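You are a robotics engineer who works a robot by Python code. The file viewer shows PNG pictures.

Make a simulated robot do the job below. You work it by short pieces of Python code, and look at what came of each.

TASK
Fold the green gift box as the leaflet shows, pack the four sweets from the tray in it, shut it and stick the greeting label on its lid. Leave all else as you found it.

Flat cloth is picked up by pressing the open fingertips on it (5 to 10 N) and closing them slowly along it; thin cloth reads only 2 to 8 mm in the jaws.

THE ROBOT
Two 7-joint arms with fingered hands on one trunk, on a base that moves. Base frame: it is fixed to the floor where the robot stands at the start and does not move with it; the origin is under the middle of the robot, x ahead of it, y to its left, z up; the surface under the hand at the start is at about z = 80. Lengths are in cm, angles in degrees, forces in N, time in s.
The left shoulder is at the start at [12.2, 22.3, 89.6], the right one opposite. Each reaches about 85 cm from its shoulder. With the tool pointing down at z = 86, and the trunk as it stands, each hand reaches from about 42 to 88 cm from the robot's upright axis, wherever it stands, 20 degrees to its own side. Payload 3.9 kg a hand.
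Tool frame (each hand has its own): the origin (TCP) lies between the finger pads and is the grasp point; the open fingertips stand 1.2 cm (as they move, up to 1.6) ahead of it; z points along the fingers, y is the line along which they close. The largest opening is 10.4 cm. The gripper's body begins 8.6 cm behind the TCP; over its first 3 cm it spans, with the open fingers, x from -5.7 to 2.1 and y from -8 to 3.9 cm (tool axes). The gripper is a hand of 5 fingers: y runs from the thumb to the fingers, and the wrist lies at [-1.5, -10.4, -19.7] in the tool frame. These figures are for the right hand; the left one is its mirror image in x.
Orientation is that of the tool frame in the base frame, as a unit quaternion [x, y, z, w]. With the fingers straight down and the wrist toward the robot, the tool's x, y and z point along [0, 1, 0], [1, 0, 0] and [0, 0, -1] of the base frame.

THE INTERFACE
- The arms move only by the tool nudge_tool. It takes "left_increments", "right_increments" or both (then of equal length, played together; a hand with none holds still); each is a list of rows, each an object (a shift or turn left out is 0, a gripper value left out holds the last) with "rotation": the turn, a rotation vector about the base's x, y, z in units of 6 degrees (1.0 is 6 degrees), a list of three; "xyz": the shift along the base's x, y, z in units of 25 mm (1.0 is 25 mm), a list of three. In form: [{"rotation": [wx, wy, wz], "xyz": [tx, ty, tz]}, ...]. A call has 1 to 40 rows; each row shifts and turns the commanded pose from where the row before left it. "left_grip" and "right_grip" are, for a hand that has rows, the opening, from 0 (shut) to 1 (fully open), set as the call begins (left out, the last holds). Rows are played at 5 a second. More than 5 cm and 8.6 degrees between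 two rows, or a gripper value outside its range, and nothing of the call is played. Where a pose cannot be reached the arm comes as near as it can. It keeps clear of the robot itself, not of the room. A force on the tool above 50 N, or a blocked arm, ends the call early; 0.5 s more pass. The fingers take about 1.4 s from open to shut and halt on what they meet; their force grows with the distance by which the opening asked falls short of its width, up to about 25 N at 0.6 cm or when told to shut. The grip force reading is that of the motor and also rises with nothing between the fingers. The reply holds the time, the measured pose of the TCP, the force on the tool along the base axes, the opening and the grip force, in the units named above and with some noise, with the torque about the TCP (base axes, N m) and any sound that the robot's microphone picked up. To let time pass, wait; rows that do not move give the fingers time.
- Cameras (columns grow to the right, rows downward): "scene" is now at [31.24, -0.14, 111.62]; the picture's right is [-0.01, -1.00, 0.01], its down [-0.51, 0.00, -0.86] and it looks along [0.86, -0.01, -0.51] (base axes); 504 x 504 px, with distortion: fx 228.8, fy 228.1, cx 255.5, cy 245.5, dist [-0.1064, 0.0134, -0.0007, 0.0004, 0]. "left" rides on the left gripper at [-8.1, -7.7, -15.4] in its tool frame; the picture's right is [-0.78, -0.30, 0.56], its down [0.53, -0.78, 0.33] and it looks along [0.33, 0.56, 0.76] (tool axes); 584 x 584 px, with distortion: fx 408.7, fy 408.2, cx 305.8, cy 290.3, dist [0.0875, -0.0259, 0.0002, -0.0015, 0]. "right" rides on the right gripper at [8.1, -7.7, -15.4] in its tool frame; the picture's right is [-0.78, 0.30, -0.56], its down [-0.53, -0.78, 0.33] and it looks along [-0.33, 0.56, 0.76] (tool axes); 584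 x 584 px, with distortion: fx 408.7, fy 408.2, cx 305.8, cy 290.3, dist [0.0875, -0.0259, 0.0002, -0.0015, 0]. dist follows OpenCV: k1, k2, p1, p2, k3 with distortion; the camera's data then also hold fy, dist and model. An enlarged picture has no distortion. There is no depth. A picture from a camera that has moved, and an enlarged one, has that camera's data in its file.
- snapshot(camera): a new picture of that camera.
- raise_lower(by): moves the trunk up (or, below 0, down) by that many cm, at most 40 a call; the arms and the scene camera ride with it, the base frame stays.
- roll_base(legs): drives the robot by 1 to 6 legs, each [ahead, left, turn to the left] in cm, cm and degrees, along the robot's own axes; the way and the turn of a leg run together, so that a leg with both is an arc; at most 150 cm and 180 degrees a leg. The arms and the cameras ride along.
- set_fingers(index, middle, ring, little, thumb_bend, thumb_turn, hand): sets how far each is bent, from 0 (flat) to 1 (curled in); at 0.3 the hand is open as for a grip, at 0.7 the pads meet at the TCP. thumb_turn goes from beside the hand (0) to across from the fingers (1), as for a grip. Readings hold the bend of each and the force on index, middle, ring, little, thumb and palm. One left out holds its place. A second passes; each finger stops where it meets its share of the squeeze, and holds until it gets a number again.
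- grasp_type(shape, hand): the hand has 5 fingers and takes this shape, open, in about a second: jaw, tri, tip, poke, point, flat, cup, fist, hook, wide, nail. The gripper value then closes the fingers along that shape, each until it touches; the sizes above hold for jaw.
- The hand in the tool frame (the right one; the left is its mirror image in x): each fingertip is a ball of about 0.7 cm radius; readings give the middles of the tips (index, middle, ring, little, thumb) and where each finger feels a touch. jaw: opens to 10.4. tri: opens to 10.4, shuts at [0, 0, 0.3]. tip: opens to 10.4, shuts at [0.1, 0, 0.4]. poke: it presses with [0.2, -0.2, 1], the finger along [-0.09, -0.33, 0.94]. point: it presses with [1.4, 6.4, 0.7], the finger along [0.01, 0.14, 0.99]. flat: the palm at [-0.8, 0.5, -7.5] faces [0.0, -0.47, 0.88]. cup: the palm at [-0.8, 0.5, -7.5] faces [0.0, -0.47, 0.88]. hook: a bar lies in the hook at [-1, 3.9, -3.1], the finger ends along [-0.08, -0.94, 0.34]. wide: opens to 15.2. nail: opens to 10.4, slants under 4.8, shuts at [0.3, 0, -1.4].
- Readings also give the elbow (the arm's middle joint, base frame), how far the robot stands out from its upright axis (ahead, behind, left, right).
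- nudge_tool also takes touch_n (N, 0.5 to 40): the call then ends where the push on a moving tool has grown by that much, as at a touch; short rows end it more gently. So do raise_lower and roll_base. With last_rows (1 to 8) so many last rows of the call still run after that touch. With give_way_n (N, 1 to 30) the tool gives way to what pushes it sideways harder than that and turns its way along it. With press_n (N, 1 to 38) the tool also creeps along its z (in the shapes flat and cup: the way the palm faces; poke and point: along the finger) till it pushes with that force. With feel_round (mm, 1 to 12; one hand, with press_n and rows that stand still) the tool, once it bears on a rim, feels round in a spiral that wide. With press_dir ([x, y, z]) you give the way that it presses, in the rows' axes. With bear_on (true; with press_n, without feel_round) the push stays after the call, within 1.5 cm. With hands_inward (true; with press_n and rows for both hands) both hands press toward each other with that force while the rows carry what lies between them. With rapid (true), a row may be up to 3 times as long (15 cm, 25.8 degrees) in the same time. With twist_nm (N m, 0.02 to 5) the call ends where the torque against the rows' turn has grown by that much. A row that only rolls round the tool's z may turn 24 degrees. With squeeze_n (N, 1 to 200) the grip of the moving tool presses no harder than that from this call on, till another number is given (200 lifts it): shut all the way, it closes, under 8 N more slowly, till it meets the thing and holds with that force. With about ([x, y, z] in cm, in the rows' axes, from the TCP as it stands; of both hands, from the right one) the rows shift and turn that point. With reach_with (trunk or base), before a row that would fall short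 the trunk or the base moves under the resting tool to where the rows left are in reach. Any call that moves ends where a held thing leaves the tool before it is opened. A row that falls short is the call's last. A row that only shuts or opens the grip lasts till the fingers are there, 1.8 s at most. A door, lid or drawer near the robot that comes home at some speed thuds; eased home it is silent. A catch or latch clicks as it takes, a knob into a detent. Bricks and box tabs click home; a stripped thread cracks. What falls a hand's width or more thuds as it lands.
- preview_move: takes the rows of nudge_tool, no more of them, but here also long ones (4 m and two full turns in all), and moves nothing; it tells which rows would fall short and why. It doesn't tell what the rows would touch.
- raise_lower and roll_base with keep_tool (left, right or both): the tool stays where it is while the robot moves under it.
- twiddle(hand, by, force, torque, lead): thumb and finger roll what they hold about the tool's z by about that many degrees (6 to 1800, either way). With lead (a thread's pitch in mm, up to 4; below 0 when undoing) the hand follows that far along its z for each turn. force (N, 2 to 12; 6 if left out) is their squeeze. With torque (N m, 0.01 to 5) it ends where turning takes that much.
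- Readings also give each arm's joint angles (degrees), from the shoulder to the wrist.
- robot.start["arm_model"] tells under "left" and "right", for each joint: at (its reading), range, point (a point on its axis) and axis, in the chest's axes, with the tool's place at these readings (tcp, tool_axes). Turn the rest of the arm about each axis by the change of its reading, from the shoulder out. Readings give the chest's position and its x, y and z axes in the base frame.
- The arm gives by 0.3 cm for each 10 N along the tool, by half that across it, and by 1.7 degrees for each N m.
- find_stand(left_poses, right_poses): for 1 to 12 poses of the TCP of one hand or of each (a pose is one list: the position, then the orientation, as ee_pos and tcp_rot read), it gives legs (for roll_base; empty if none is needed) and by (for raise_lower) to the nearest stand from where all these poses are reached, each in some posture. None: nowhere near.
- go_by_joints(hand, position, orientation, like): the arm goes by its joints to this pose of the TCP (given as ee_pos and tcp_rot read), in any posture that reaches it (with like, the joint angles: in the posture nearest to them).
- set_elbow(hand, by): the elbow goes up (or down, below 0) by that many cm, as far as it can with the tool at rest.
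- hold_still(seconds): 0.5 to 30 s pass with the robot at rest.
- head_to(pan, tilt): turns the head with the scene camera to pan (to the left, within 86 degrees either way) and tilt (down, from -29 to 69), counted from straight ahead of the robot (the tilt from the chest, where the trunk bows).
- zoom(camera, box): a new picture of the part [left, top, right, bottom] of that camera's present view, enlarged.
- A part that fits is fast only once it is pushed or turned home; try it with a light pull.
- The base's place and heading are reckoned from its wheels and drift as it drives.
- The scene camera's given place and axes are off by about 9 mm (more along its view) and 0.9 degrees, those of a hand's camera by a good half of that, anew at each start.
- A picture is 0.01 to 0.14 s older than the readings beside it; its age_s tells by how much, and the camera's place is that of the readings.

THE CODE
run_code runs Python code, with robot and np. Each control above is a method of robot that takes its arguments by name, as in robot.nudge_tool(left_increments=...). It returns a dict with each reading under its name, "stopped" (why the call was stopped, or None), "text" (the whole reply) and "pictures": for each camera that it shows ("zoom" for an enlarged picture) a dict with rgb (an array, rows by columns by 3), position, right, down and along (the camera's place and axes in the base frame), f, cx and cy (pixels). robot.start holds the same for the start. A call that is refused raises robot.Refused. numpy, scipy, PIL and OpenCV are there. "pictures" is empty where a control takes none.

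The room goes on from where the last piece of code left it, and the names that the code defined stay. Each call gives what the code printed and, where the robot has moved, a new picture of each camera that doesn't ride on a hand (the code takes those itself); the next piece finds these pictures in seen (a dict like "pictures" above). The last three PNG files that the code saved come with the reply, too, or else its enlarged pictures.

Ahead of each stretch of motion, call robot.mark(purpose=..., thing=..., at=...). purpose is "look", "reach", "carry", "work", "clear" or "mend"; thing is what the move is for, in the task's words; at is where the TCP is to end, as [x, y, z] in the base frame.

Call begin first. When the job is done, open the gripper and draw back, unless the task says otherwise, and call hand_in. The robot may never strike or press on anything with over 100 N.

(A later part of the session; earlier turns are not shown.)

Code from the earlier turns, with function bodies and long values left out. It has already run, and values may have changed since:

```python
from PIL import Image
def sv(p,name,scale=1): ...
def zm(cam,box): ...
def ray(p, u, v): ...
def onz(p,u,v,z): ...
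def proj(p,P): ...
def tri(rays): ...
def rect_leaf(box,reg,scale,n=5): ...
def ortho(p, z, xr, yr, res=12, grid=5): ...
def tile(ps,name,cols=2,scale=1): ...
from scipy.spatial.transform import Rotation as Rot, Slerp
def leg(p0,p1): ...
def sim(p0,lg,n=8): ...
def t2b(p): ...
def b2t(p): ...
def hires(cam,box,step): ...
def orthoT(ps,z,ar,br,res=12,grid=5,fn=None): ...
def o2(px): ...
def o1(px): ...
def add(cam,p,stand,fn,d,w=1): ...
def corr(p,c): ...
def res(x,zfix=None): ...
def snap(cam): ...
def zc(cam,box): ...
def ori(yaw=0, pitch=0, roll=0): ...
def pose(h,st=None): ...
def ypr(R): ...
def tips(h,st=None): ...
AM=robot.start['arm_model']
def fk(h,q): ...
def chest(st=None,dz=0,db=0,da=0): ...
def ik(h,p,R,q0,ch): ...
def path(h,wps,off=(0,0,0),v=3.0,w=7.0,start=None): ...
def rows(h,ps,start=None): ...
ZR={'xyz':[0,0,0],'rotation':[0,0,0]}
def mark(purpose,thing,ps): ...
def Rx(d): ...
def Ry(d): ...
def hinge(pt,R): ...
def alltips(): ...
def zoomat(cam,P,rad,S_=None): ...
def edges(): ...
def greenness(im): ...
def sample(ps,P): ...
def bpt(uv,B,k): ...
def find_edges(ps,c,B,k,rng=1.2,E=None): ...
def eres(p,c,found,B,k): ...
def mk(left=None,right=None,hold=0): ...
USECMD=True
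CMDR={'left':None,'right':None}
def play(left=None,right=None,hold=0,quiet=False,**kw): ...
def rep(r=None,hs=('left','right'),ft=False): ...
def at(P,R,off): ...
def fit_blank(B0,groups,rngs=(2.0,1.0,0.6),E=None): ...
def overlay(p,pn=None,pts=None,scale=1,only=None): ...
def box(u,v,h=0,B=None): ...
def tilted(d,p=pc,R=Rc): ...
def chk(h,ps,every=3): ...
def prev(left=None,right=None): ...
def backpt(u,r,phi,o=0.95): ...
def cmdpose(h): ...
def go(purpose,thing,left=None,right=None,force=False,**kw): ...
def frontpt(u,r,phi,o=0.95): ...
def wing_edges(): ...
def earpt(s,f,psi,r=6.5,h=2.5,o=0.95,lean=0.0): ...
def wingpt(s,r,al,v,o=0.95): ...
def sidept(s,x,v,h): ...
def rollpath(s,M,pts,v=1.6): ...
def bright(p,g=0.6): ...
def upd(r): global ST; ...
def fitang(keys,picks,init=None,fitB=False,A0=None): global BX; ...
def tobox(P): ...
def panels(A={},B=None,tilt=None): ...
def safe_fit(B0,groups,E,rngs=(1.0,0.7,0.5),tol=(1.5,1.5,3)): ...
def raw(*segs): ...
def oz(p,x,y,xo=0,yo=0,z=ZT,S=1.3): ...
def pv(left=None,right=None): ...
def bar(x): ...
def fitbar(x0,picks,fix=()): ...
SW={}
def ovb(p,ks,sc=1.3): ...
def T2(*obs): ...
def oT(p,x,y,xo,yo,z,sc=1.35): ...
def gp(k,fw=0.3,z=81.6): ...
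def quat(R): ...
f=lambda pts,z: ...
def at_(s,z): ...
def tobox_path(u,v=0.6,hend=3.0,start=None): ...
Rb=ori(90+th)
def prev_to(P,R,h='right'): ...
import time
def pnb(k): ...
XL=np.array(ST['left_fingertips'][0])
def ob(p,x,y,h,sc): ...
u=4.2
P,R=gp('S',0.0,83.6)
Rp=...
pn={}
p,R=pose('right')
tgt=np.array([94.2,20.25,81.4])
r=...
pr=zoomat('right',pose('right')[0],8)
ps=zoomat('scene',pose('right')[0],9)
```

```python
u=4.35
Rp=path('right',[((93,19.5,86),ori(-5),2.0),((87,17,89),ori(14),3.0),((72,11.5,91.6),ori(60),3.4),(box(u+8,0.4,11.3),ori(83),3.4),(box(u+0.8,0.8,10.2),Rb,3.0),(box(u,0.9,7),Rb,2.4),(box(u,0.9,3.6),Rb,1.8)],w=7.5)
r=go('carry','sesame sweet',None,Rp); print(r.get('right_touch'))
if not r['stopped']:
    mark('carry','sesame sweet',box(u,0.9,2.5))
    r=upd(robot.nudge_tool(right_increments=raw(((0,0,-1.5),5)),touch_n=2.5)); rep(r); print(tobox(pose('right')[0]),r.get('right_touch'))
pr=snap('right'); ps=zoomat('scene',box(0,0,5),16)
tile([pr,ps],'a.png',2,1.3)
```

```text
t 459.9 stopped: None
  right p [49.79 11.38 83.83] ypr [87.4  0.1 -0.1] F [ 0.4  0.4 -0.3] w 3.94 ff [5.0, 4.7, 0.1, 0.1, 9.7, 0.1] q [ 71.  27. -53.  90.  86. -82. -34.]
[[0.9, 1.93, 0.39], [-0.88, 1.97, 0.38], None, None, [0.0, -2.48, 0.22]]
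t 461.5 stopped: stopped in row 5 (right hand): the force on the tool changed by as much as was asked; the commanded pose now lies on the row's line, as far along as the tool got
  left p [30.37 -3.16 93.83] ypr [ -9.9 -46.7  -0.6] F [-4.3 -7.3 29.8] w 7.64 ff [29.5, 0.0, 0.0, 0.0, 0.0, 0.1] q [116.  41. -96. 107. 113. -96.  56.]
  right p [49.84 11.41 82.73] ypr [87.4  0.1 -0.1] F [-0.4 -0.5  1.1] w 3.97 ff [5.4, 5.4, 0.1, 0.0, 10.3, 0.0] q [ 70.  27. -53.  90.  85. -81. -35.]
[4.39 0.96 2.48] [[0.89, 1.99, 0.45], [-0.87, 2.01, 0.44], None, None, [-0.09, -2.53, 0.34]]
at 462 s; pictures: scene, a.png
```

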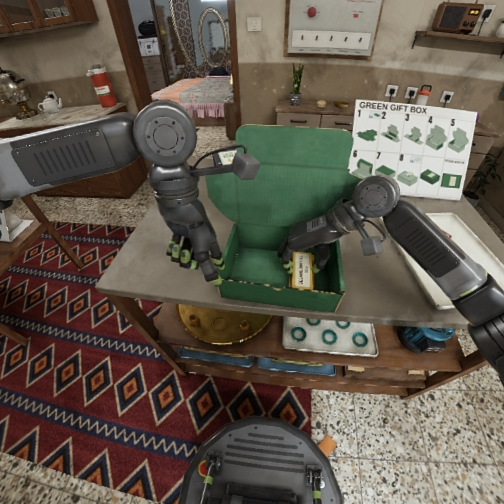

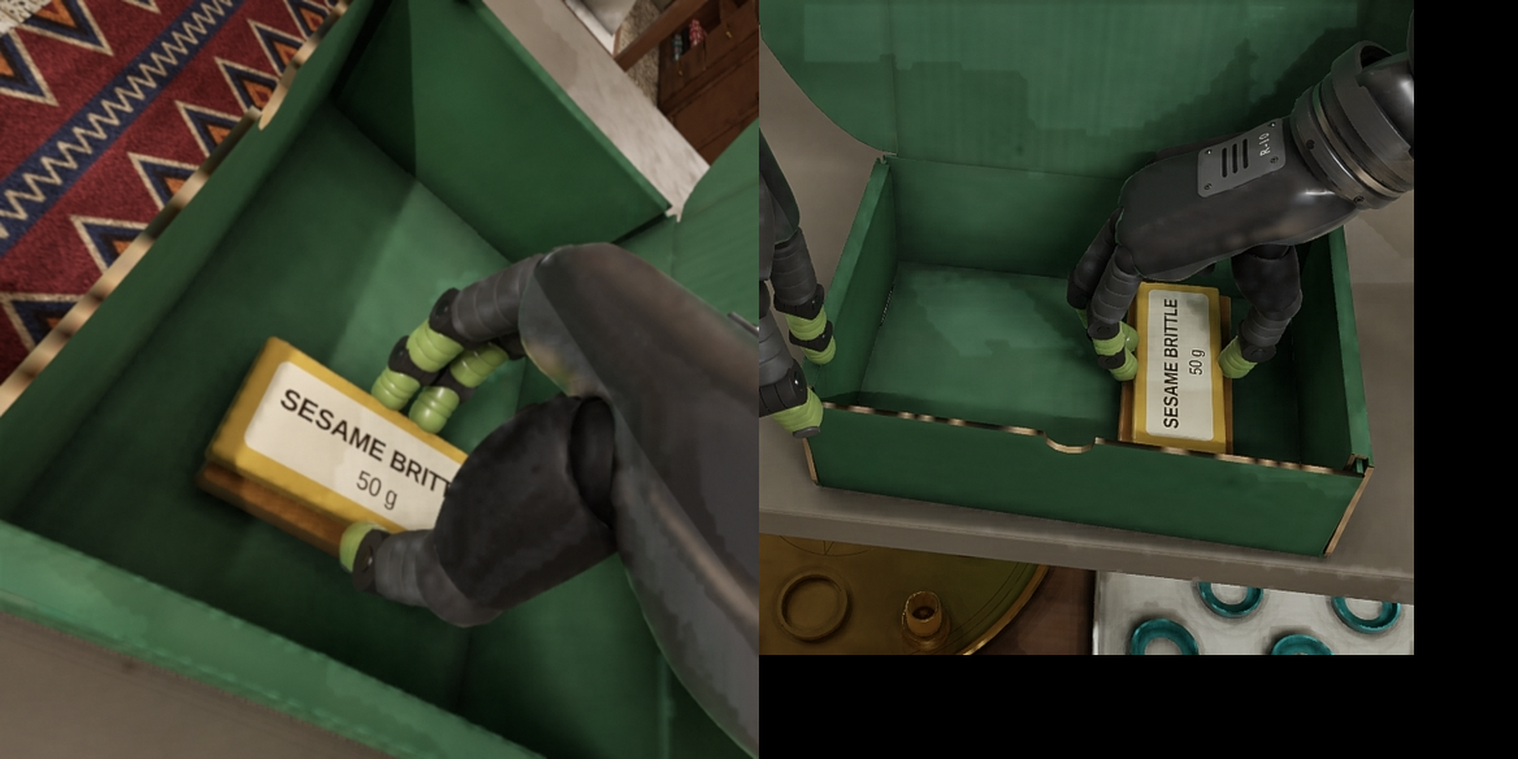

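```python
mark('clear','sesame sweet',box(u,0.9,4))
r=upd(robot.nudge_tool(right_increments=raw(((0,0,0.15),1))+[ZR],right_grip=0.72)); rep(r,['right'])
SW['D'][0]=89.35
P,R=gp('D',0.0,83.7)
Rp=path('right',[(box(u,0.7,6),Rb,2.0),(box(u+0.8,0.4,10),Rb,3.0),(box(u+8,0.2,11.3),ori(78),3.6),((71,11,91.5),ori(48),3.6),((83,21,89),ori(-15),3.4),(P+[-0.8,-1.2,2],ori(-46),3.0),(P,R,1.8)],w=8.4)
pL,RLc=cmdpose('left'); print(pL,pose('left')[0])
RL=ori(-10,-50)
Lp=path('left',[(box(-12.2,-6.2,9.6),RL,0.6),(box(-14,-6.2,12),RL,1.5),(box(-21,-5,15),RL,2.0)],off=XL,w=3)
pv(Lp,Rp); chk('right',Rp); print(len(Rp),len(Lp)); print(USECMD, CMDR['left'] is None)
```

```text
t 462.5 stopped: None
  right p [49.78 11.6  82.7 ] ypr [87.4  0.1 -0.1] F [-0.2 -0.1 -0.2] w 5.45 ff [0.0, 0.1, 0.0, 0.0, 0.0, 0.0] q [ 70.  27. -53.  90.  85. -81. -36.]
[30.45 -3.17 92.44] [30.46 -2.87 93.8 ]
['every row is in reach']
   0 [ 74.  28. -55.  90.  88. -81. -34.] 0.0 elb [81. -7. 94.] wr [ 60.  12. 104.]
   3 [ 81.  29. -56.  91.  94. -83. -31.] 0.0 elb [82. -6. 98.] wr [ 61.  12. 110.]
   6 [ 82.  42. -55.  98.  97. -81. -25.] 0.0 elb [ 88. -10.  99.] wr [ 68.  10. 111.]
   9 [ 79.  58. -54. 104.  93. -76. -13.] 0.0 elb [ 95. -16. 100.] wr [ 77.   6. 111.]
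   12 [ 79.  63. -55. 103.  83. -72.   4.] 0.0 elb [ 96. -19. 101.] wr [ 81.   5. 111.]
   15 [ 80.  62. -58.  99.  68. -73.  25.] 0.0 elb [ 96. -18. 101.] wr [ 82.   7. 110.]
   18 [ 82.  58. -61.  90.  56. -79.  44.] 0.0 elb [ 95. -16. 101.] wr [ 82.  11. 109.]
   21 [ 86.  46. -66.  68.  45. -80.  57.] 0.0 elb [ 90. -11. 101.] wr [ 82.  18. 106.]
   24 [ 88.  36. -69.  48.  41. -78.  63.] 0.0 elb [ 86.  -7. 101.] wr [ 82.  23. 103.]
25 9
True False
at 463 s; pictures: scene
```

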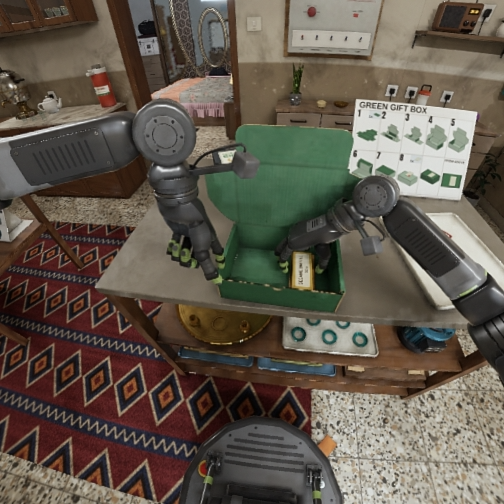

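```python
Rr=rows('right',Rp,cmdpose('right'))
Lr=raw(((0,0.5,1.8),5),((-0.3,0,1.5),2),((-8,1,4),5)); Lr=Lr+[ZR]*(len(Rr)-len(Lr))
mark('reach','date sweet',Rp)
r=upd(robot.nudge_tool(left_increments=Lr,right_increments=Rr)); rep(r)
pr=zoomat('right',[89.35,30.55,81.5],9); ps=zoomat('scene',[89.35,30.55,81.5],9)
pn=pnb('D')
tile([overlay(pr,pn,pts=tips('right')),overlay(ps,pn,pts=tips('right'))],'a.png',2,1.4)
pl=zoomat('left',box(-11.75,-6.3,7),4); ps=zoomat('scene',box(-11.75,-7.3,7.5),3.5); ps2=zoomat('scene',box(11.75,-7.3,7.5),3.5)
tile([bright(ps),bright(ps2)],'b.png',2,1.4)
```

```text
t 468.6 stopped: None
  left p [ 22.4   -1.65 100.11] ypr [ -9.9 -51.1   0. ] F [-0.3  0.3  0. ] w 7.36 ff [0.0, 0.0, 0.1, 0.1, 0.0, 0.0] q [ 126.   47. -101.   99.  120. -107.   42.]
  right p [89.43 30.38 83.56] ypr [-50.9   0.1   0.3] F [ 0.5 -0.2 -0.4] w 7.46 ff [0.0, 0.0, 0.1, 0.1, 0.1, 0.0] q [ 79.  34. -49.  52.  27. -82.  58.]
at 469 s; pictures: scene, a.png, b.png
```

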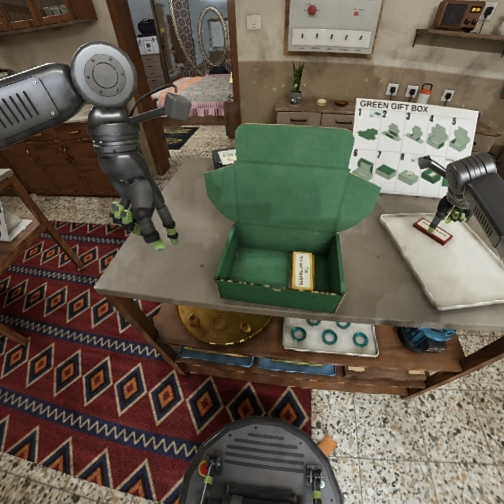

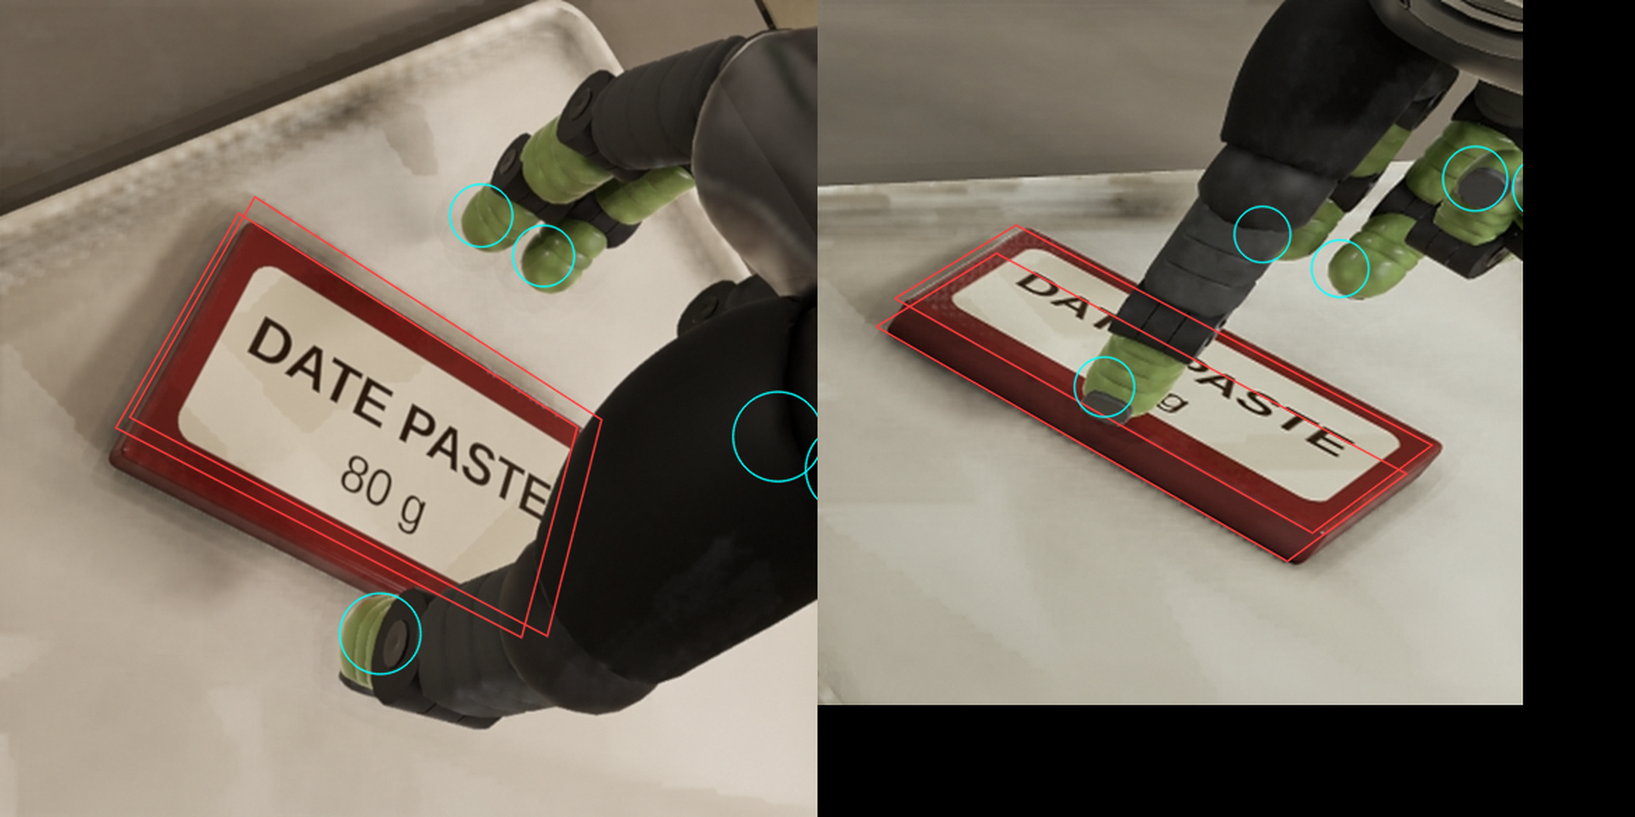

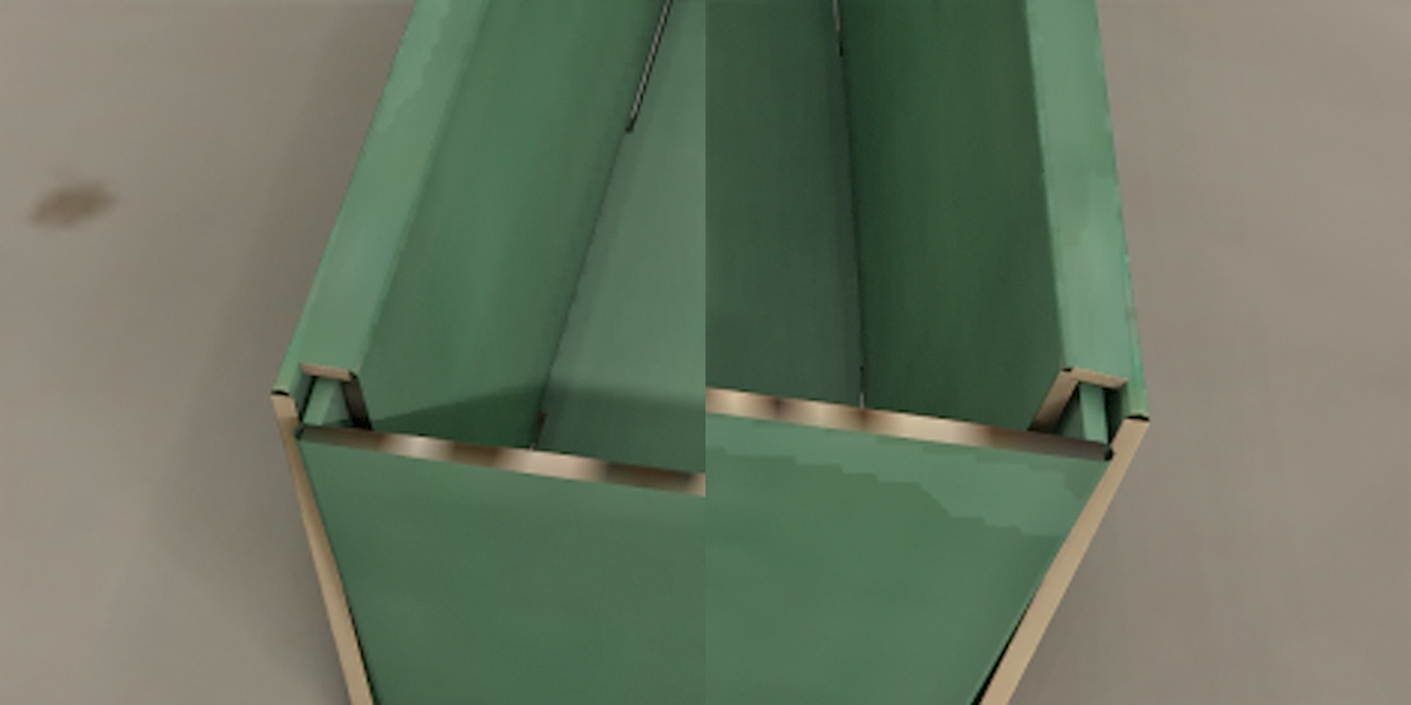

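```python
CMDR['left']=None
p,R=pose('right')
tgt=np.array([89.15,30.25,81.4])
mark('reach','date sweet',tgt)
r=upd(robot.nudge_tool(right_increments=raw(((tgt[0]-p[0],tgt[1]-p[1],82.1-p[2]),2),((0,0,-1.0),5)),touch_n=3.5)); rep(r,['right']); print(r.get('right_touch'))
if r['stopped'] and pose('right')[0][2]<81.8:
    r=upd(robot.nudge_tool(right_increments=[ZR]*4,right_grip=0.0,squeeze_n=12,press_n=4)); rep(r,['right']); print(r['right_fingertips'],r.get('right_touch'))
    mark('carry','date sweet',pose('right')[0]+[0,0,2.5])
    r=upd(robot.nudge_tool(right_increments=raw(((0,0,0.8),1),((0,0,1.8),2)))); rep(r,['right']); print(r['right_fingertips'],r.get('right_touch'))
pr=zoomat('right',pose('right')[0],8); ps=zoomat('scene',pose('right')[0],9)
tile([pr,ps],'a.png',2,1.3)
```

```text
t 471.3 stopped: stopped in row 7 (right hand): the force on the tool changed by as much as was asked; the commanded pose now lies on the row's line, as far along as the tool got
  right p [89.31 30.65 81.57] ypr [-50.9   0.1   0.2] F [-1.2 -0.   2.9] w 7.49 ff [0.0, 2.1, 0.0, 0.0, 0.1, 0.0] q [ 77.  34. -49.  51.  26. -81.  59.]
[None, [-1.15, 4.43, 1.32], None, None, None]
t 473.7 stopped: None
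  right p [89.22 30.51 81.64] ypr [-50.9   0.    0.4] F [-0.2  0.1  3.8] w 4.88 ff [7.5, 5.5, 0.0, 0.0, 13.4, 0.0] q [ 77.  34. -49.  51.  26. -80.  59.]
[[0.88, 2.95, 0.38], [-0.81, 2.97, 0.29], [-2.56, -0.62, -6.31], [-3.64, -0.7, -6.83], [-0.06, -3.43, 0.29]] [[0.99, 2.75, 0.61], [-0.9, 2.51, 0.27], None, None, [0.16, -3.25, 0.45]]
t 474.7 stopped: None
  right p [89.26 30.47 83.95] ypr [-50.8   0.    0.4] F [-0.2 -1.  -1. ] w 4.87 ff [5.6, 5.8, 0.1, 0.1, 11.2, 0.0] q [ 79.  34. -48.  52.  27. -83.  58.]
[[0.88, 2.95, 0.38], [-0.81, 2.97, 0.29], [-2.56, -0.56, -6.51], [-3.7, -0.57, -6.99], [-0.06, -3.43, 0.29]] [[0.89, 2.51, 0.4], [-0.8, 2.51, 0.28], None, None, [-0.04, -2.99, 0.36]]
at 475 s; pictures: scene, a.png
```

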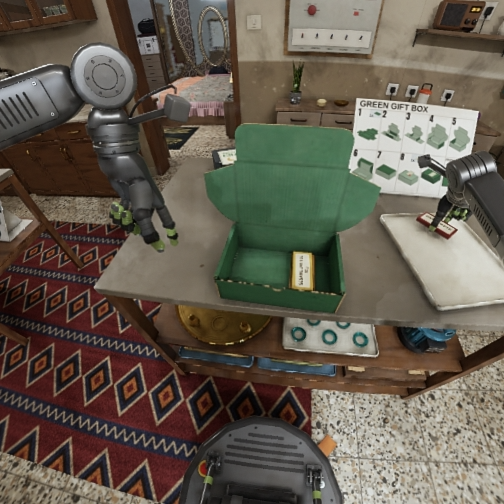

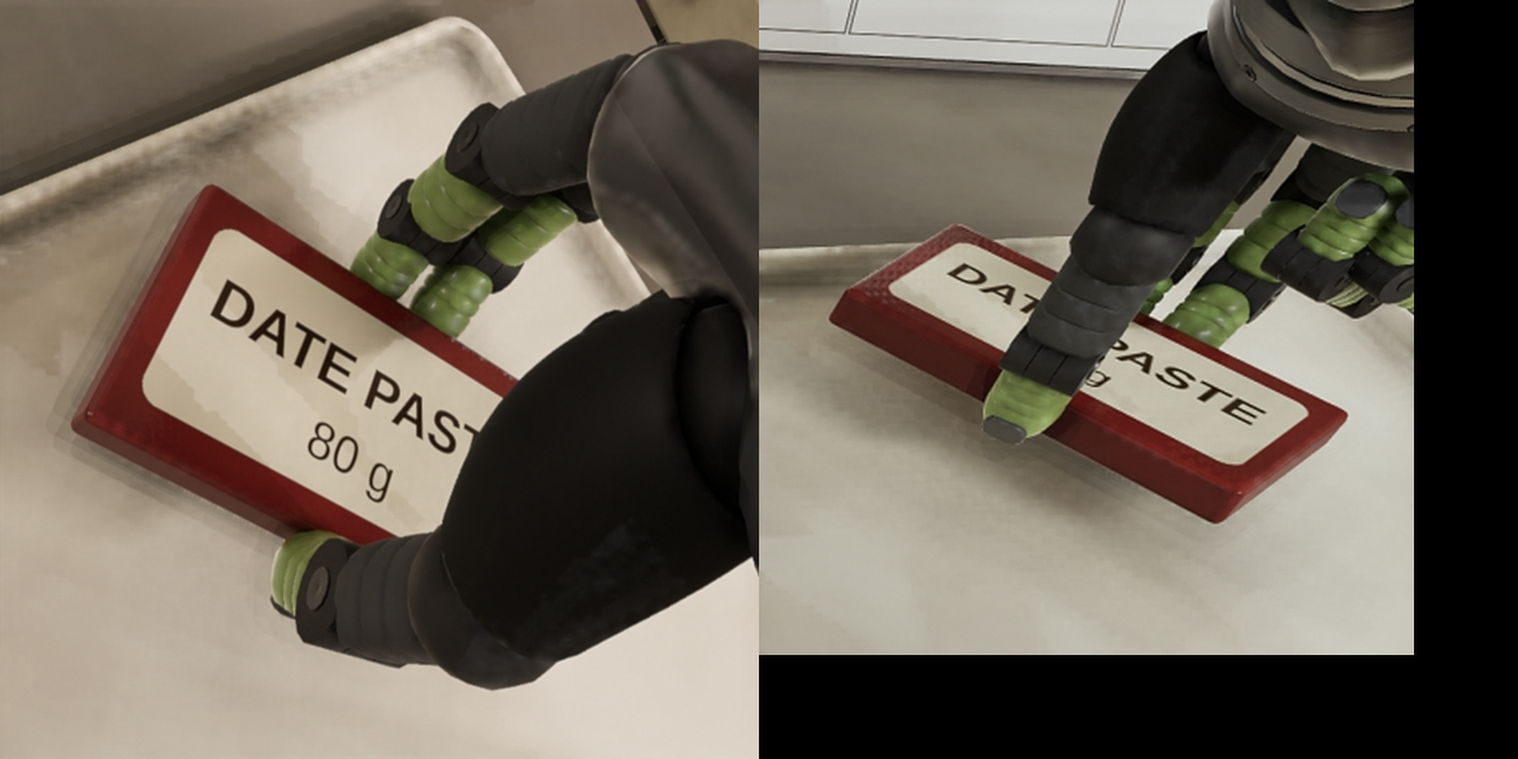

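```python
u=-4.3
Rp=path('right',[((88.3,29,86),ori(-45),2.2),((83,21,89.3),ori(-12),3.0),((71,11.3,91.6),ori(52),3.4),(box(12,0.3,11.4),ori(80),3.6),(box(u+3.5,0.7,10.6),Rb,3.6),(box(u+0.4,0.9,8),Rb,2.6),(box(u,0.9,5),Rb,2.2),(box(u,0.9,2.3),Rb,1.8)],w=8)
r=go('carry','date sweet',None,Rp); print(r.get('right_touch'))
if not r['stopped']:
    mark('carry','date sweet',box(u,0.9,1.2))
    r=upd(robot.nudge_tool(right_increments=raw(((0,0,-1.5),5)),touch_n=2.5)); rep(r,['right']); print(tobox(pose('right')[0]),r.get('right_touch'))
pr=snap('right'); ps=zoomat('scene',box(0,0,5),16)
tile([pr,ps],'a.png',2,1.3)
```

```text
t 480.9 stopped: None
  right p [41.12 11.85 82.41] ypr [87.4 -0.3 -0.4] F [-0.1 -0.1 -0.9] w 4.78 ff [6.2, 5.4, 0.0, 0.0, 11.3, 0.0] q [ 72.  15. -57.  84.  79. -78. -30.]
[[0.93, 2.55, 0.43], [-0.92, 2.66, 0.36], None, None, [0.02, -2.91, 0.27]]
t 482.6 stopped: stopped in row 5 (right hand): the force on the tool changed by as much as was asked; the commanded pose now lies on the row's line, as far along as the tool got
  right p [41.23 11.7  81.53] ypr [87.3 -0.2 -0.3] F [-1.1 -0.7 -0.3] w 4.78 ff [6.0, 5.5, 0.0, 0.1, 11.2, 0.1] q [ 71.  15. -57.  84.  78. -78. -30.]
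[-4.22  0.9   1.28] [[0.81, 2.56, 0.35], [-0.88, 2.62, 0.41], None, None, [0.03, -2.96, 0.25]]
at 483 s; pictures: scene, a.png
```

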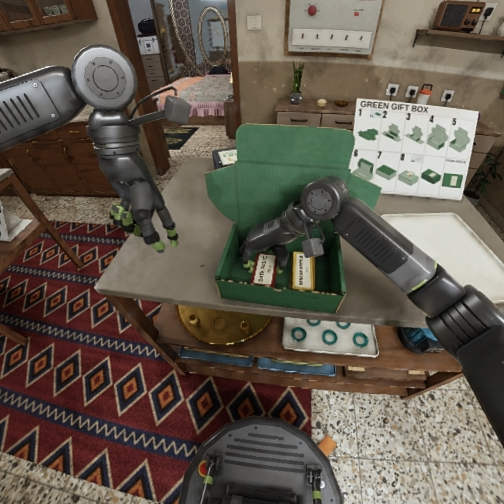

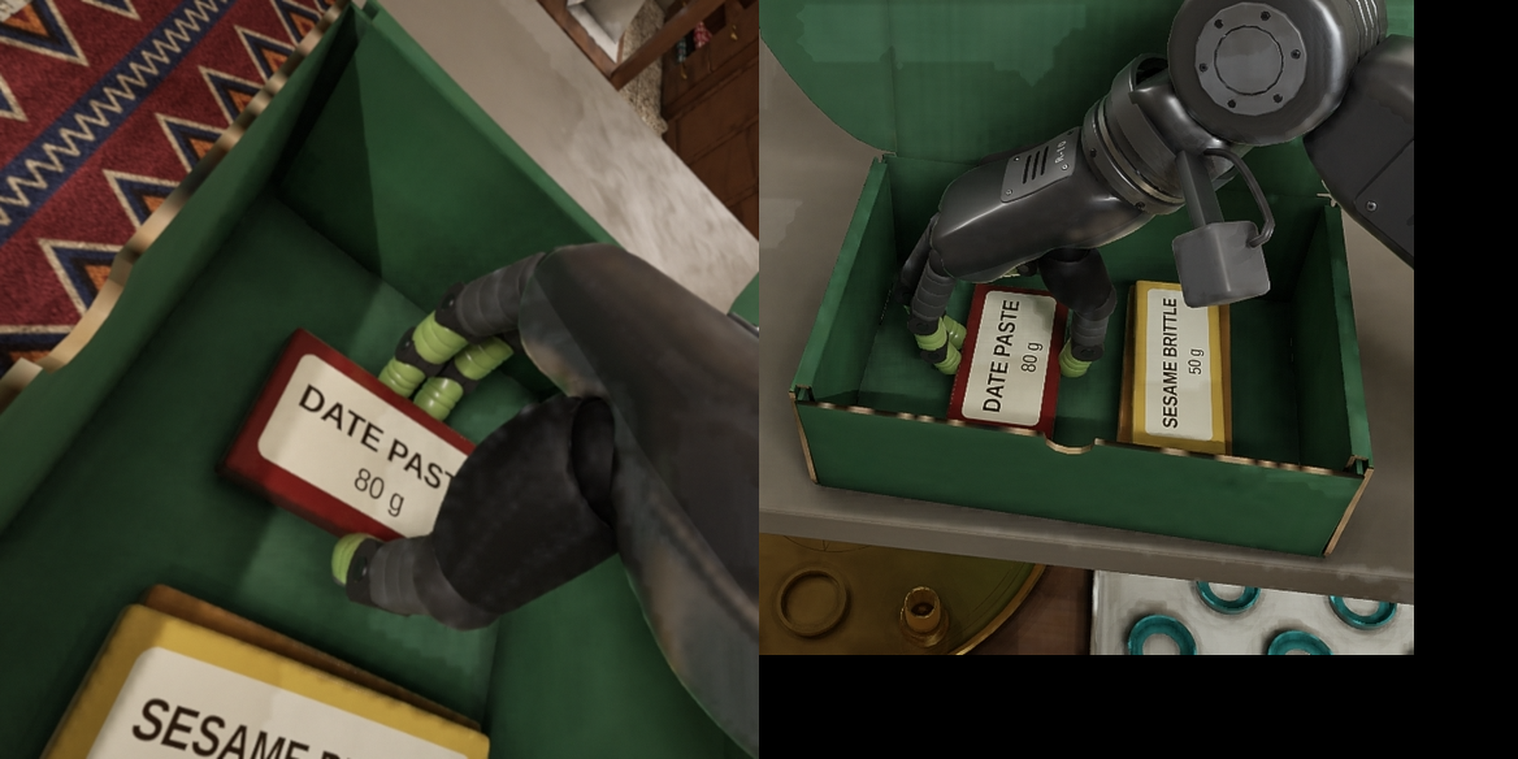

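```python
ps=snap('scene'); C0=b2t([70.02,-76.73,0])
for hz in [10,20,25,30,35]:
    print(hz,[ (b2t(onz(ps,x/2,y/2,hz))-C0)[:2].round(1).tolist() for x,y in [(520,833),(600,850),(640,890),(668,935),(688,1003),(362,1000),(400,895)]])
def minz(lat,fwd,yaw,pitch,lo=0,hi=10):
    def ok(z):
        t=prev_to([C0[0]+lat,C0[1]+fwd,z],ori(yaw,pitch))[0]
        return 'trunk moved' in t or 'every row' in t
    if not ok(hi): return None
    while hi-lo>0.7:
        m=(lo+hi)/2
        if ok(m): hi=m
        else: lo=m
    return hi
t0=time.time()
for lat,fwd,yaw,pitch in [(33,20,-132,0),(36,14,-132,0),(39,12,-132,0),(36,20,-132,0),(36,24,-55,0),(33,28,48,0),(36,20,-132,-8)]:
    print(lat,fwd,yaw,pitch,minz(lat,fwd,yaw,pitch),round(time.time()-t0))
```

```text
10 [[-2.5, 26.2], [14.2, 24.8], [22.2, 18.3], [27.4, 11.2], [30.6, 1.0], [-27.7, -5.6], [-24.8, 11.9]]
20 [[-2.4, 25.3], [12.8, 24.0], [20.2, 18.1], [24.9, 11.6], [27.8, 2.3], [-25.4, -3.8], [-22.7, 12.2]]
25 [[-2.3, 24.8], [12.2, 23.6], [19.2, 18.0], [23.7, 11.8], [26.4, 2.9], [-24.2, -2.8], [-21.6, 12.4]]
30 [[-2.2, 24.4], [11.5, 23.2], [18.1, 17.9], [22.4, 12.0], [25.1, 3.6], [-23.0, -1.9], [-20.6, 12.6]]
35 [[-2.2, 23.9], [10.8, 22.8], [17.1, 17.8], [21.2, 12.2], [23.7, 4.2], [-21.9, -1.0], [-19.6, 12.7]]
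33 20 -132 0 5.625 10
36 14 -132 0 4.375 22
39 12 -132 0 5.0 34
36 20 -132 0 5.625 45
36 24 -55 0 4.375 58
33 28 48 0 8.125 70
36 20 -132 -8 4.375 86
at 483 s; pictures: scene
```

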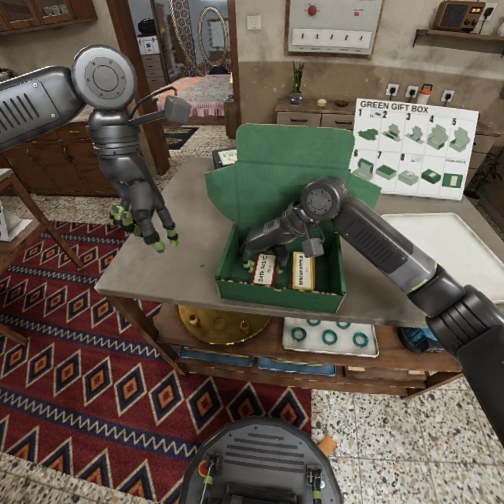

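```python
def okz(lat,fwd,yaw,pitch,z,roll=0):
    t=prev_to([C0[0]+lat,C0[1]+fwd,z],ori(yaw,pitch,roll))[0]
    return 'trunk moved' in t or 'every row' in t
def minz(lat,fwd,yaw,pitch,lo=3,hi=5.4,tol=0.16):
    if not okz(lat,fwd,yaw,pitch,hi): return None
    while hi-lo>tol:
        m=(lo+hi)/2
        if okz(lat,fwd,yaw,pitch,m): hi=m
        else: lo=m
    return round(hi,2)
def tcp_for_wrist(rad,ang,yaw):
    w=rad*np.array([np.cos(np.radians(ang)),np.sin(np.radians(ang))]); R=ori(yaw)
    return w-(R@np.array([-1.5,-10.4,-19.7]))[:2]
t0=time.time()
for rad,ang,yaw in [(33.7,36,-132),(32,33,-132),(30.5,33,-132),(29,33,-132),(32,33,-110),(30.5,33,-110),(29,33,-110)]:
    lat,fwd=tcp_for_wrist(rad,ang,yaw)
    print(rad,ang,yaw,round(lat,1),round(fwd,1),minz(lat,fwd,yaw,0),round(time.time()-t0))
```

```text
33.7 36 -132 36.0 14.0 4.35 13
32 33 -132 35.6 11.6 4.2 27
30.5 33 -132 34.3 10.8 4.05 40
29 33 -132 33.1 10.0 None 43
32 33 -110 37.1 15.3 4.2 55
30.5 33 -110 35.9 14.5 4.05 70
29 33 -110 34.6 13.6 None 73
at 483 s; pictures: scene
```

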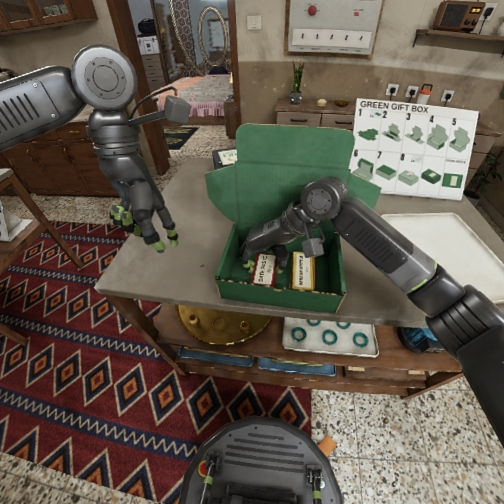

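```python
t0=time.time()
for lat,fwd,yaw in [(35.5,9,-142),(34.5,9,-142),(33.5,9,-142),(35,7,-142),(33.5,11,-142),(34,8,-152),(35,6,-152)]:
    w=np.array([lat,fwd])+(ori(yaw)@np.array([-1.5,-10.4,-19.7]))[:2]
    print(lat,fwd,yaw,'wrist',w.round(1),np.linalg.norm(w).round(1),minz(lat,fwd,yaw,0,3.6,4.8),round(time.time()-t0))
for x,y in [(165,537),(50,690),(72,428),(195,578),(815,797),(368,748)]: print(b2t(onz(ps,x/2,y/2,0)).round(0))
```

```text
35.5 9 -142 wrist [27.9 16.3] 32.3 4.2 12
34.5 9 -142 wrist [26.9 16.3] 31.5 4.2 23
33.5 9 -142 wrist [25.9 16.3] 30.6 4.05 34
35 7 -142 wrist [27.4 14.3] 30.9 4.2 46
33.5 11 -142 wrist [25.9 18.3] 31.7 4.2 58
34 8 -152 wrist [27.8 16.5] 32.3 4.2 69
35 6 -152 wrist [28.8 14.5] 32.2 4.2 82
[-98.  59.   0.]
[-100.   -1.    0.]
[-202.  118.    0.]
[-74.  44.   0.]
[113.   2.   0.]
[3. 3. 0.]
at 483 s; pictures: scene
```

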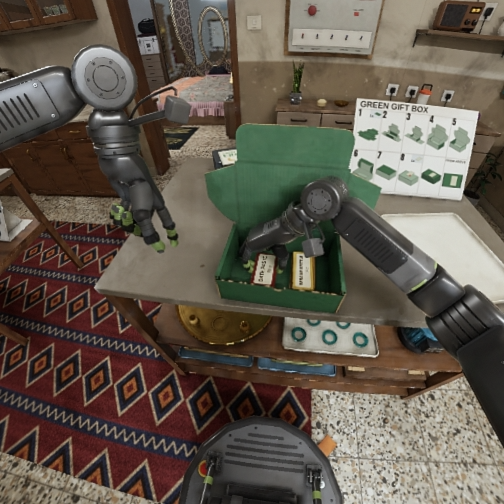

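```python
endP=np.array([C0[0]+36,C0[1]+9.5,27])
head=[(box(u,0.7,5),Rb,2.0),(box(u+1,0.2,10.5),Rb,3.0)]
cand={
 'cw':head+[((55,1,92.5),ori(62),3.8),((75,-9,90),ori(20),4),((92,-14,74),ori(-25),4.2),((93,-18,52),ori(-75),4.2),((86,-24,36),ori(-120),4.2),(endP,ori(-147),3.5)],
 'ccw':head+[((55,1,92.5),ori(80),3.8),((75,-9,90),ori(80),4),((90,-14,72),ori(100),4.2),((91,-20,52),ori(140),4.2),((86,-25,36),ori(185),4.2),(endP,ori(213),3.5)]}
for k,w in cand.items():
    Rp=path('right',w,w=8.4); print(k,len(Rp)); pv(None,Rp); chk('right',Rp)
```

```text
cw 37
['right hand would fall short: row 12, 13, 14, 15, 16, 17, 18, 19, 20, 21, 22, 23, 24, 25, 26, 27, 28, 29, 30, 31, 32, 33, 34, 35, 36, 37 (row 12: joint 4 at its end (1 is at the shoulder); short by 1.3 cm and 2.0 degrees; another posture of the arm reaches the last pose; with reach_with the robot looks for a place from which the rows are in reach)']
   0 [ 75.  16. -58.  84.  81. -78. -29.] 0.0 elb [75. -4. 93.] wr [ 52.  13. 103.]
   3 [ 83.  18. -58.  86.  88. -82. -24.] 0.0 elb [76. -3. 98.] wr [ 53.  12. 110.]
   6 [ 81.  36. -57. 112.  86. -79.  -1.] 0.0 elb [85. -7. 98.] wr [ 60.   3. 112.]
   9 [ 79.  56. -53. 132.  85. -77.  18.] 0.0 elb [ 94. -15. 100.] wr [ 68.  -5. 112.]
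   12 [ 78.  86. -54. 144.  87. -67.  27.] 0.53 elb [100. -30. 105.] wr [ 76. -13. 111.]
   15 [ 92. 111. -79. 144.  85. -58.  23.] 2.39 elb [ 99. -44. 107.] wr [ 84. -17. 108.]
   18 [  94.  124. -104.  144.   53.  -48.   43.] 0.83 elb [ 96. -50. 106.] wr [ 87. -22.  99.]
   21 [  95.  120. -127.  137.   18.  -49.   82.] 0.0 elb [ 97. -49. 105.] wr [ 88. -24.  90.]
   24 [  62.   89. -122.  125.    1.  -66.  143.] 0.0 elb [100. -33. 103.] wr [ 85. -23.  79.]
   27 [  35.   71. -100.  107.   12.  -73.  163.] 0.0 elb [ 98. -28.  94.] wr [ 82. -22.  69.]
   30 [  9.  54. -67.  91.  16. -79. 166.] 0.0 elb [ 93. -33.  84.] wr [ 78. -21.  61.]
   33 [ -3.  31. -37.  69.   8. -78. 161.] 0.0 elb [ 83. -38.  77.] wr [ 76. -20.  53.]
   36 [  2.  12. -14.  41.  -2. -67. 161.] 0.0 elb [ 74. -36.  73.] wr [ 74. -20.  47.]
ccw 36
['every row is in reach']
   0 [ 75.  16. -58.  84.  81. -78. -29.] 0.0 elb [75. -4. 93.] wr [ 52.  13. 103.]
   3 [ 83.  18. -58.  86.  88. -82. -24.] 0.0 elb [76. -3. 98.] wr [ 53.  12. 110.]
   6 [ 82.  35. -57. 108.  93. -80. -14.] 0.0 elb [85. -7. 98.] wr [ 60.   5. 112.]
   9 [ 78.  54. -52. 123. 101. -78. -13.] 0.0 elb [ 93. -14.  99.] wr [ 69.  -1. 112.]
   12 [ 72.  80. -50. 129. 115. -72. -32.] 0.0 elb [100. -27. 103.] wr [ 79.  -6. 111.]
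   15 [ 71. 101. -63. 127. 127. -68. -63.] 0.0 elb [100. -37. 108.] wr [ 88. -10. 107.]
   18 [ 67. 103. -79. 115. 128. -68. -95.] 0.0 elb [100. -38. 108.] wr [ 95. -10.  98.]
   21 [  60.   96.  -89.  101.  126.  -67. -122.] 0.0 elb [101. -35. 106.] wr [100. -11.  88.]
   24 [  48.   81.  -92.   88.  117.  -64. -143.] 0.0 elb [100. -29. 100.] wr [ 98. -11.  76.]
   27 [  40.   67.  -93.   79.  102.  -61. -153.] 0.0 elb [ 97. -26.  93.] wr [ 92. -12.  66.]
   30 [  36.   53.  -98.   69.   87.  -58. -160.] 0.0 elb [ 92. -24.  86.] wr [ 86. -14.  58.]
   33 [  33.   37. -107.   56.   75.  -53. -164.] 0.0 elb [ 86. -23.  80.] wr [ 79. -17.  51.]
   35 [  29.   25. -112.   41.   71.  -50. -169.] 0.0 elb [ 80. -24.  76.] wr [ 74. -20.  47.]
at 483 s; pictures: scene
```

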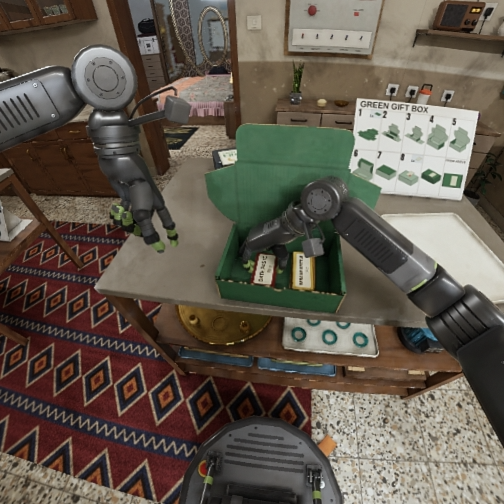

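```python
def chest_low(z=86.9,x=11.6,bow=28.8,C=C0,phi=0):
    b=np.radians(bow); Rz=Rot.from_euler('z',phi,degrees=True).as_matrix()
    X=np.array([0,np.cos(b),-np.sin(b)]); Y=np.array([-1,0,0.]); Z=np.cross(X,Y)
    return np.array([C[0],C[1],0])+Rz@np.array([0,x,z]), Rz@np.c_[X,Y,Z]
chL=chest_low()
rng=np.random.default_rng(0); rg=np.array(AM['right']['range'])
def allik(P,R,ch,n=60):
    S=[]
    for i in range(n):
        q0=rg[:,0]+rng.random(7)*(rg[:,1]-rg[:,0])
        q,e,pts=ik('right',P,R,q0,ch)
        if e<0.1 and not any(np.abs(q-s).max()<25 for s in S): S.append(q)
    return S
for yaw in [-147,-132]:
    print(yaw)
    for q in allik(np.array([C0[0]+34.2,C0[1]+8.6,2.3]),ori(yaw),chL): print('  ',q.round(), 'q3+q5',round(q[2]+q[4]))
```

```text
-147
   [  38.   10. -145.   20.  -77.   33.    9.] q3+q5 -222
   [  28.   14.  -79.   20. -137.   43.    4.] q3+q5 -216
   [ 30.  -5.  87.  20. -99. -33. 154.] q3+q5 -12
   [ 37.  -3. 132.  20.  28.  27. -16.] q3+q5 160
   [  32.   14.  -98.   21.   59.  -41. -172.] q3+q5 -39
   [  34.   14. -112.   20. -108.   38.    9.] q3+q5 -221
   [ 32.  -5. 100.  20.  67.  31. -25.] q3+q5 167
   [ 21.   9. -26.  20.  -0. -47. 172.] q3+q5 -26
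   [ 23.  -2.  45.  20. 121.  41. -23.] q3+q5 166
   [ 22.  -1.  32.  20. -48. -43. 159.] q3+q5 -16
   [  34.   -4.  114.   20. -128.  -29.  158.] q3+q5 -15
   [ 21.   6.  -6.  20. 164.  46. -13.] q3+q5 158
-132
   [ 32.  -7. 113.  22.  31.  24. -13.] q3+q5 144
   [ 28.  -8.  87.  22.  64.  28. -21.] q3+q5 150
   [ 20.  -3.  35.  22. -65. -38. 158.] q3+q5 -30
   [ 19.  -3.  34.  22. 115.  38. -22.] q3+q5 149
   [ 23.  -7.  63.  23. -91. -33. 156.] q3+q5 -28
   [  35.   11. -129.   22. -113.   38.   16.] q3+q5 -242
   [  28.   14.  -88.   22. -147.   44.    8.] q3+q5 -234
   [ 18.   2.   4.  22. -39. -43. 164.] q3+q5 -35
   [ 18.   5. -14.  22. 155.  45. -11.] q3+q5 142
   [  28.   14.  -86.   23.   32.  -44. -172.] q3+q5 -54
   [  33.   12. -118.   22.   58.  -40. -166.] q3+q5 -60
   [ 35.  -5. 132.  22.   4.  23.  -4.] q3+q5 136
   [ 19.   8. -27.  22. -14. -46. 172.] q3+q5 -41
at 483 s; pictures: none, as the robot has not moved
```

```python
ch=chest()
def fkT(h,q,ch=None):
    c,C=ch or chest(); a,B,pts=fk(h,q); return c+C@a, C@B, c+pts@C.T
endP=np.array([C0[0]+36,C0[1]+9.5,27]); endR=ori(-147)
SS=allik(endP,endR,ch,80)
for q in SS: print(q.round(), fkT('right',q)[2][3].round())
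def jpath(q0,q1,n=10):
    a0=fkT('right',q0)[0]; a1=fkT('right',q1)[0]
    for s in np.linspace(0,1,n+1):
        q=q0+(q1-q0)*s; a,B,pts=fkT('right',q); d=a1-a0; dev=np.linalg.norm(np.cross(a-a0,d))/np.linalg.norm(d)
        cam=a+B@np.array([8.1,-7.7,-15.4])
        print('  %.1f'%s,'tcp',a.round(),'dev',round(dev),'wr',pts[5].round(),'elb',pts[3].round(),'cam',cam.round(),'z',B[:,2].round(1))
q0,e,_=ik('right',np.array([78,-12,90.]),ori(20),np.array([70,75,-45,135,85,-75,20.]),ch); print(q0.round(),e)
q1,e,_=ik('right',endP,endR,np.array([5,8,10,41,140,60,-15.]),ch); print(q1.round(),e)
jpath(q0,q1)
```

```text
[  21.   26.  -90.   41. -126.   56.    7.] [ 80. -27.  76.]
[ 31. -11. 119.  41.  63.  33. -44.] [ 63. -23.  75.]
[  23.   26.  -95.   41.   58.  -55. -172.] [ 80. -26.  76.]
[ 22. -13.  93.  41. -91. -41. 132.] [ 62. -26.  74.]
[  4.  17. -31.  41.  11. -67. 168.] [ 76. -34.  74.]
[   8.   21.  -47.   41. -157.   65.   -6.] [ 78. -33.  74.]
[  3.  -0.  20.  41. -31. -64. 147.] [ 68. -35.  72.]
[  37.   19. -142.   41.  -85.   40.   13.] [ 77. -20.  77.]
[ 37.  -6. 142.  41.  30.  26. -32.] [ 66. -20.  76.]
[ 13. -11.  64.  41. 114.  52. -45.] [ 63. -31.  73.]
[  1.   9.  -6.  41.  -9. -67. 158.] [ 73. -36.  73.]
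[ 13. -11.  65.  41. -67. -51. 135.] [ 63. -31.  73.]
[  2.   2.  12.  41. 156.  65. -30.] [ 70. -36.  72.]
[ 93. 116. -73. 144.  99. -60.   9.] 2.124210533614583
[  4.  -3.  30.  41. 142.  62. -36.] 0.0011848130760994731
  0.0 tcp [ 79. -11.  90.] dev 0 wr [ 85. -19. 110.] elb [ 98. -47. 107.] cam [ 75. -21. 106.] z [-0. -0. -1.]
  0.1 tcp [76. -2. 95.] dev 8 wr [ 86. -13. 112.] elb [100. -40. 108.] cam [ 76. -15. 109.] z [-0.2  0.2 -1. ]
  0.2 tcp [ 73.   6. 101.] dev 15 wr [ 86.  -7. 113.] elb [100. -33. 106.] cam [ 76.  -9. 112.] z [-0.4  0.3 -0.9]
  0.3 tcp [ 71.  14. 107.] dev 21 wr [ 86.  -2. 112.] elb [100. -27. 103.] cam [ 76.  -3. 113.] z [-0.6  0.5 -0.6]
  0.4 tcp [ 73.  20. 111.] dev 25 wr [ 87.   3. 109.] elb [ 98. -23.  98.] cam [ 78.   2. 114.] z [-0.7  0.6 -0.4]
  0.5 tcp [ 80.  27. 110.] dev 31 wr [ 89.   7. 103.] elb [ 95. -20.  92.] cam [ 81.   8. 111.] z [-0.6  0.8 -0.1]
  0.6 tcp [ 90.  30. 102.] dev 39 wr [90.  9. 94.] elb [ 90. -20.  86.] cam [ 86.  12. 104.] z [-0.4  0.9  0. ]
  0.7 tcp [99. 29. 84.] dev 45 wr [91.  8. 82.] elb [ 85. -21.  80.] cam [91. 14. 92.] z [-0.1  1.  -0.1]
  0.8 tcp [103.  18.  61.] dev 43 wr [89.  3. 69.] elb [ 79. -25.  76.] cam [94. 10. 75.] z [ 0.2  0.9 -0.4]
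  0.9 tcp [97. -2. 39.] dev 28 wr [84. -7. 56.] elb [ 73. -29.  73.] cam [92. -0. 57.] z [ 0.2  0.5 -0.8]
  1.0 tcp [ 81. -28.  27.] dev 0 wr [ 74. -20.  47.] elb [ 67. -35.  72.] cam [ 84. -17.  42.] z [ 0. -0. -1.]
at 483 s; pictures: none, as the robot has not moved
```

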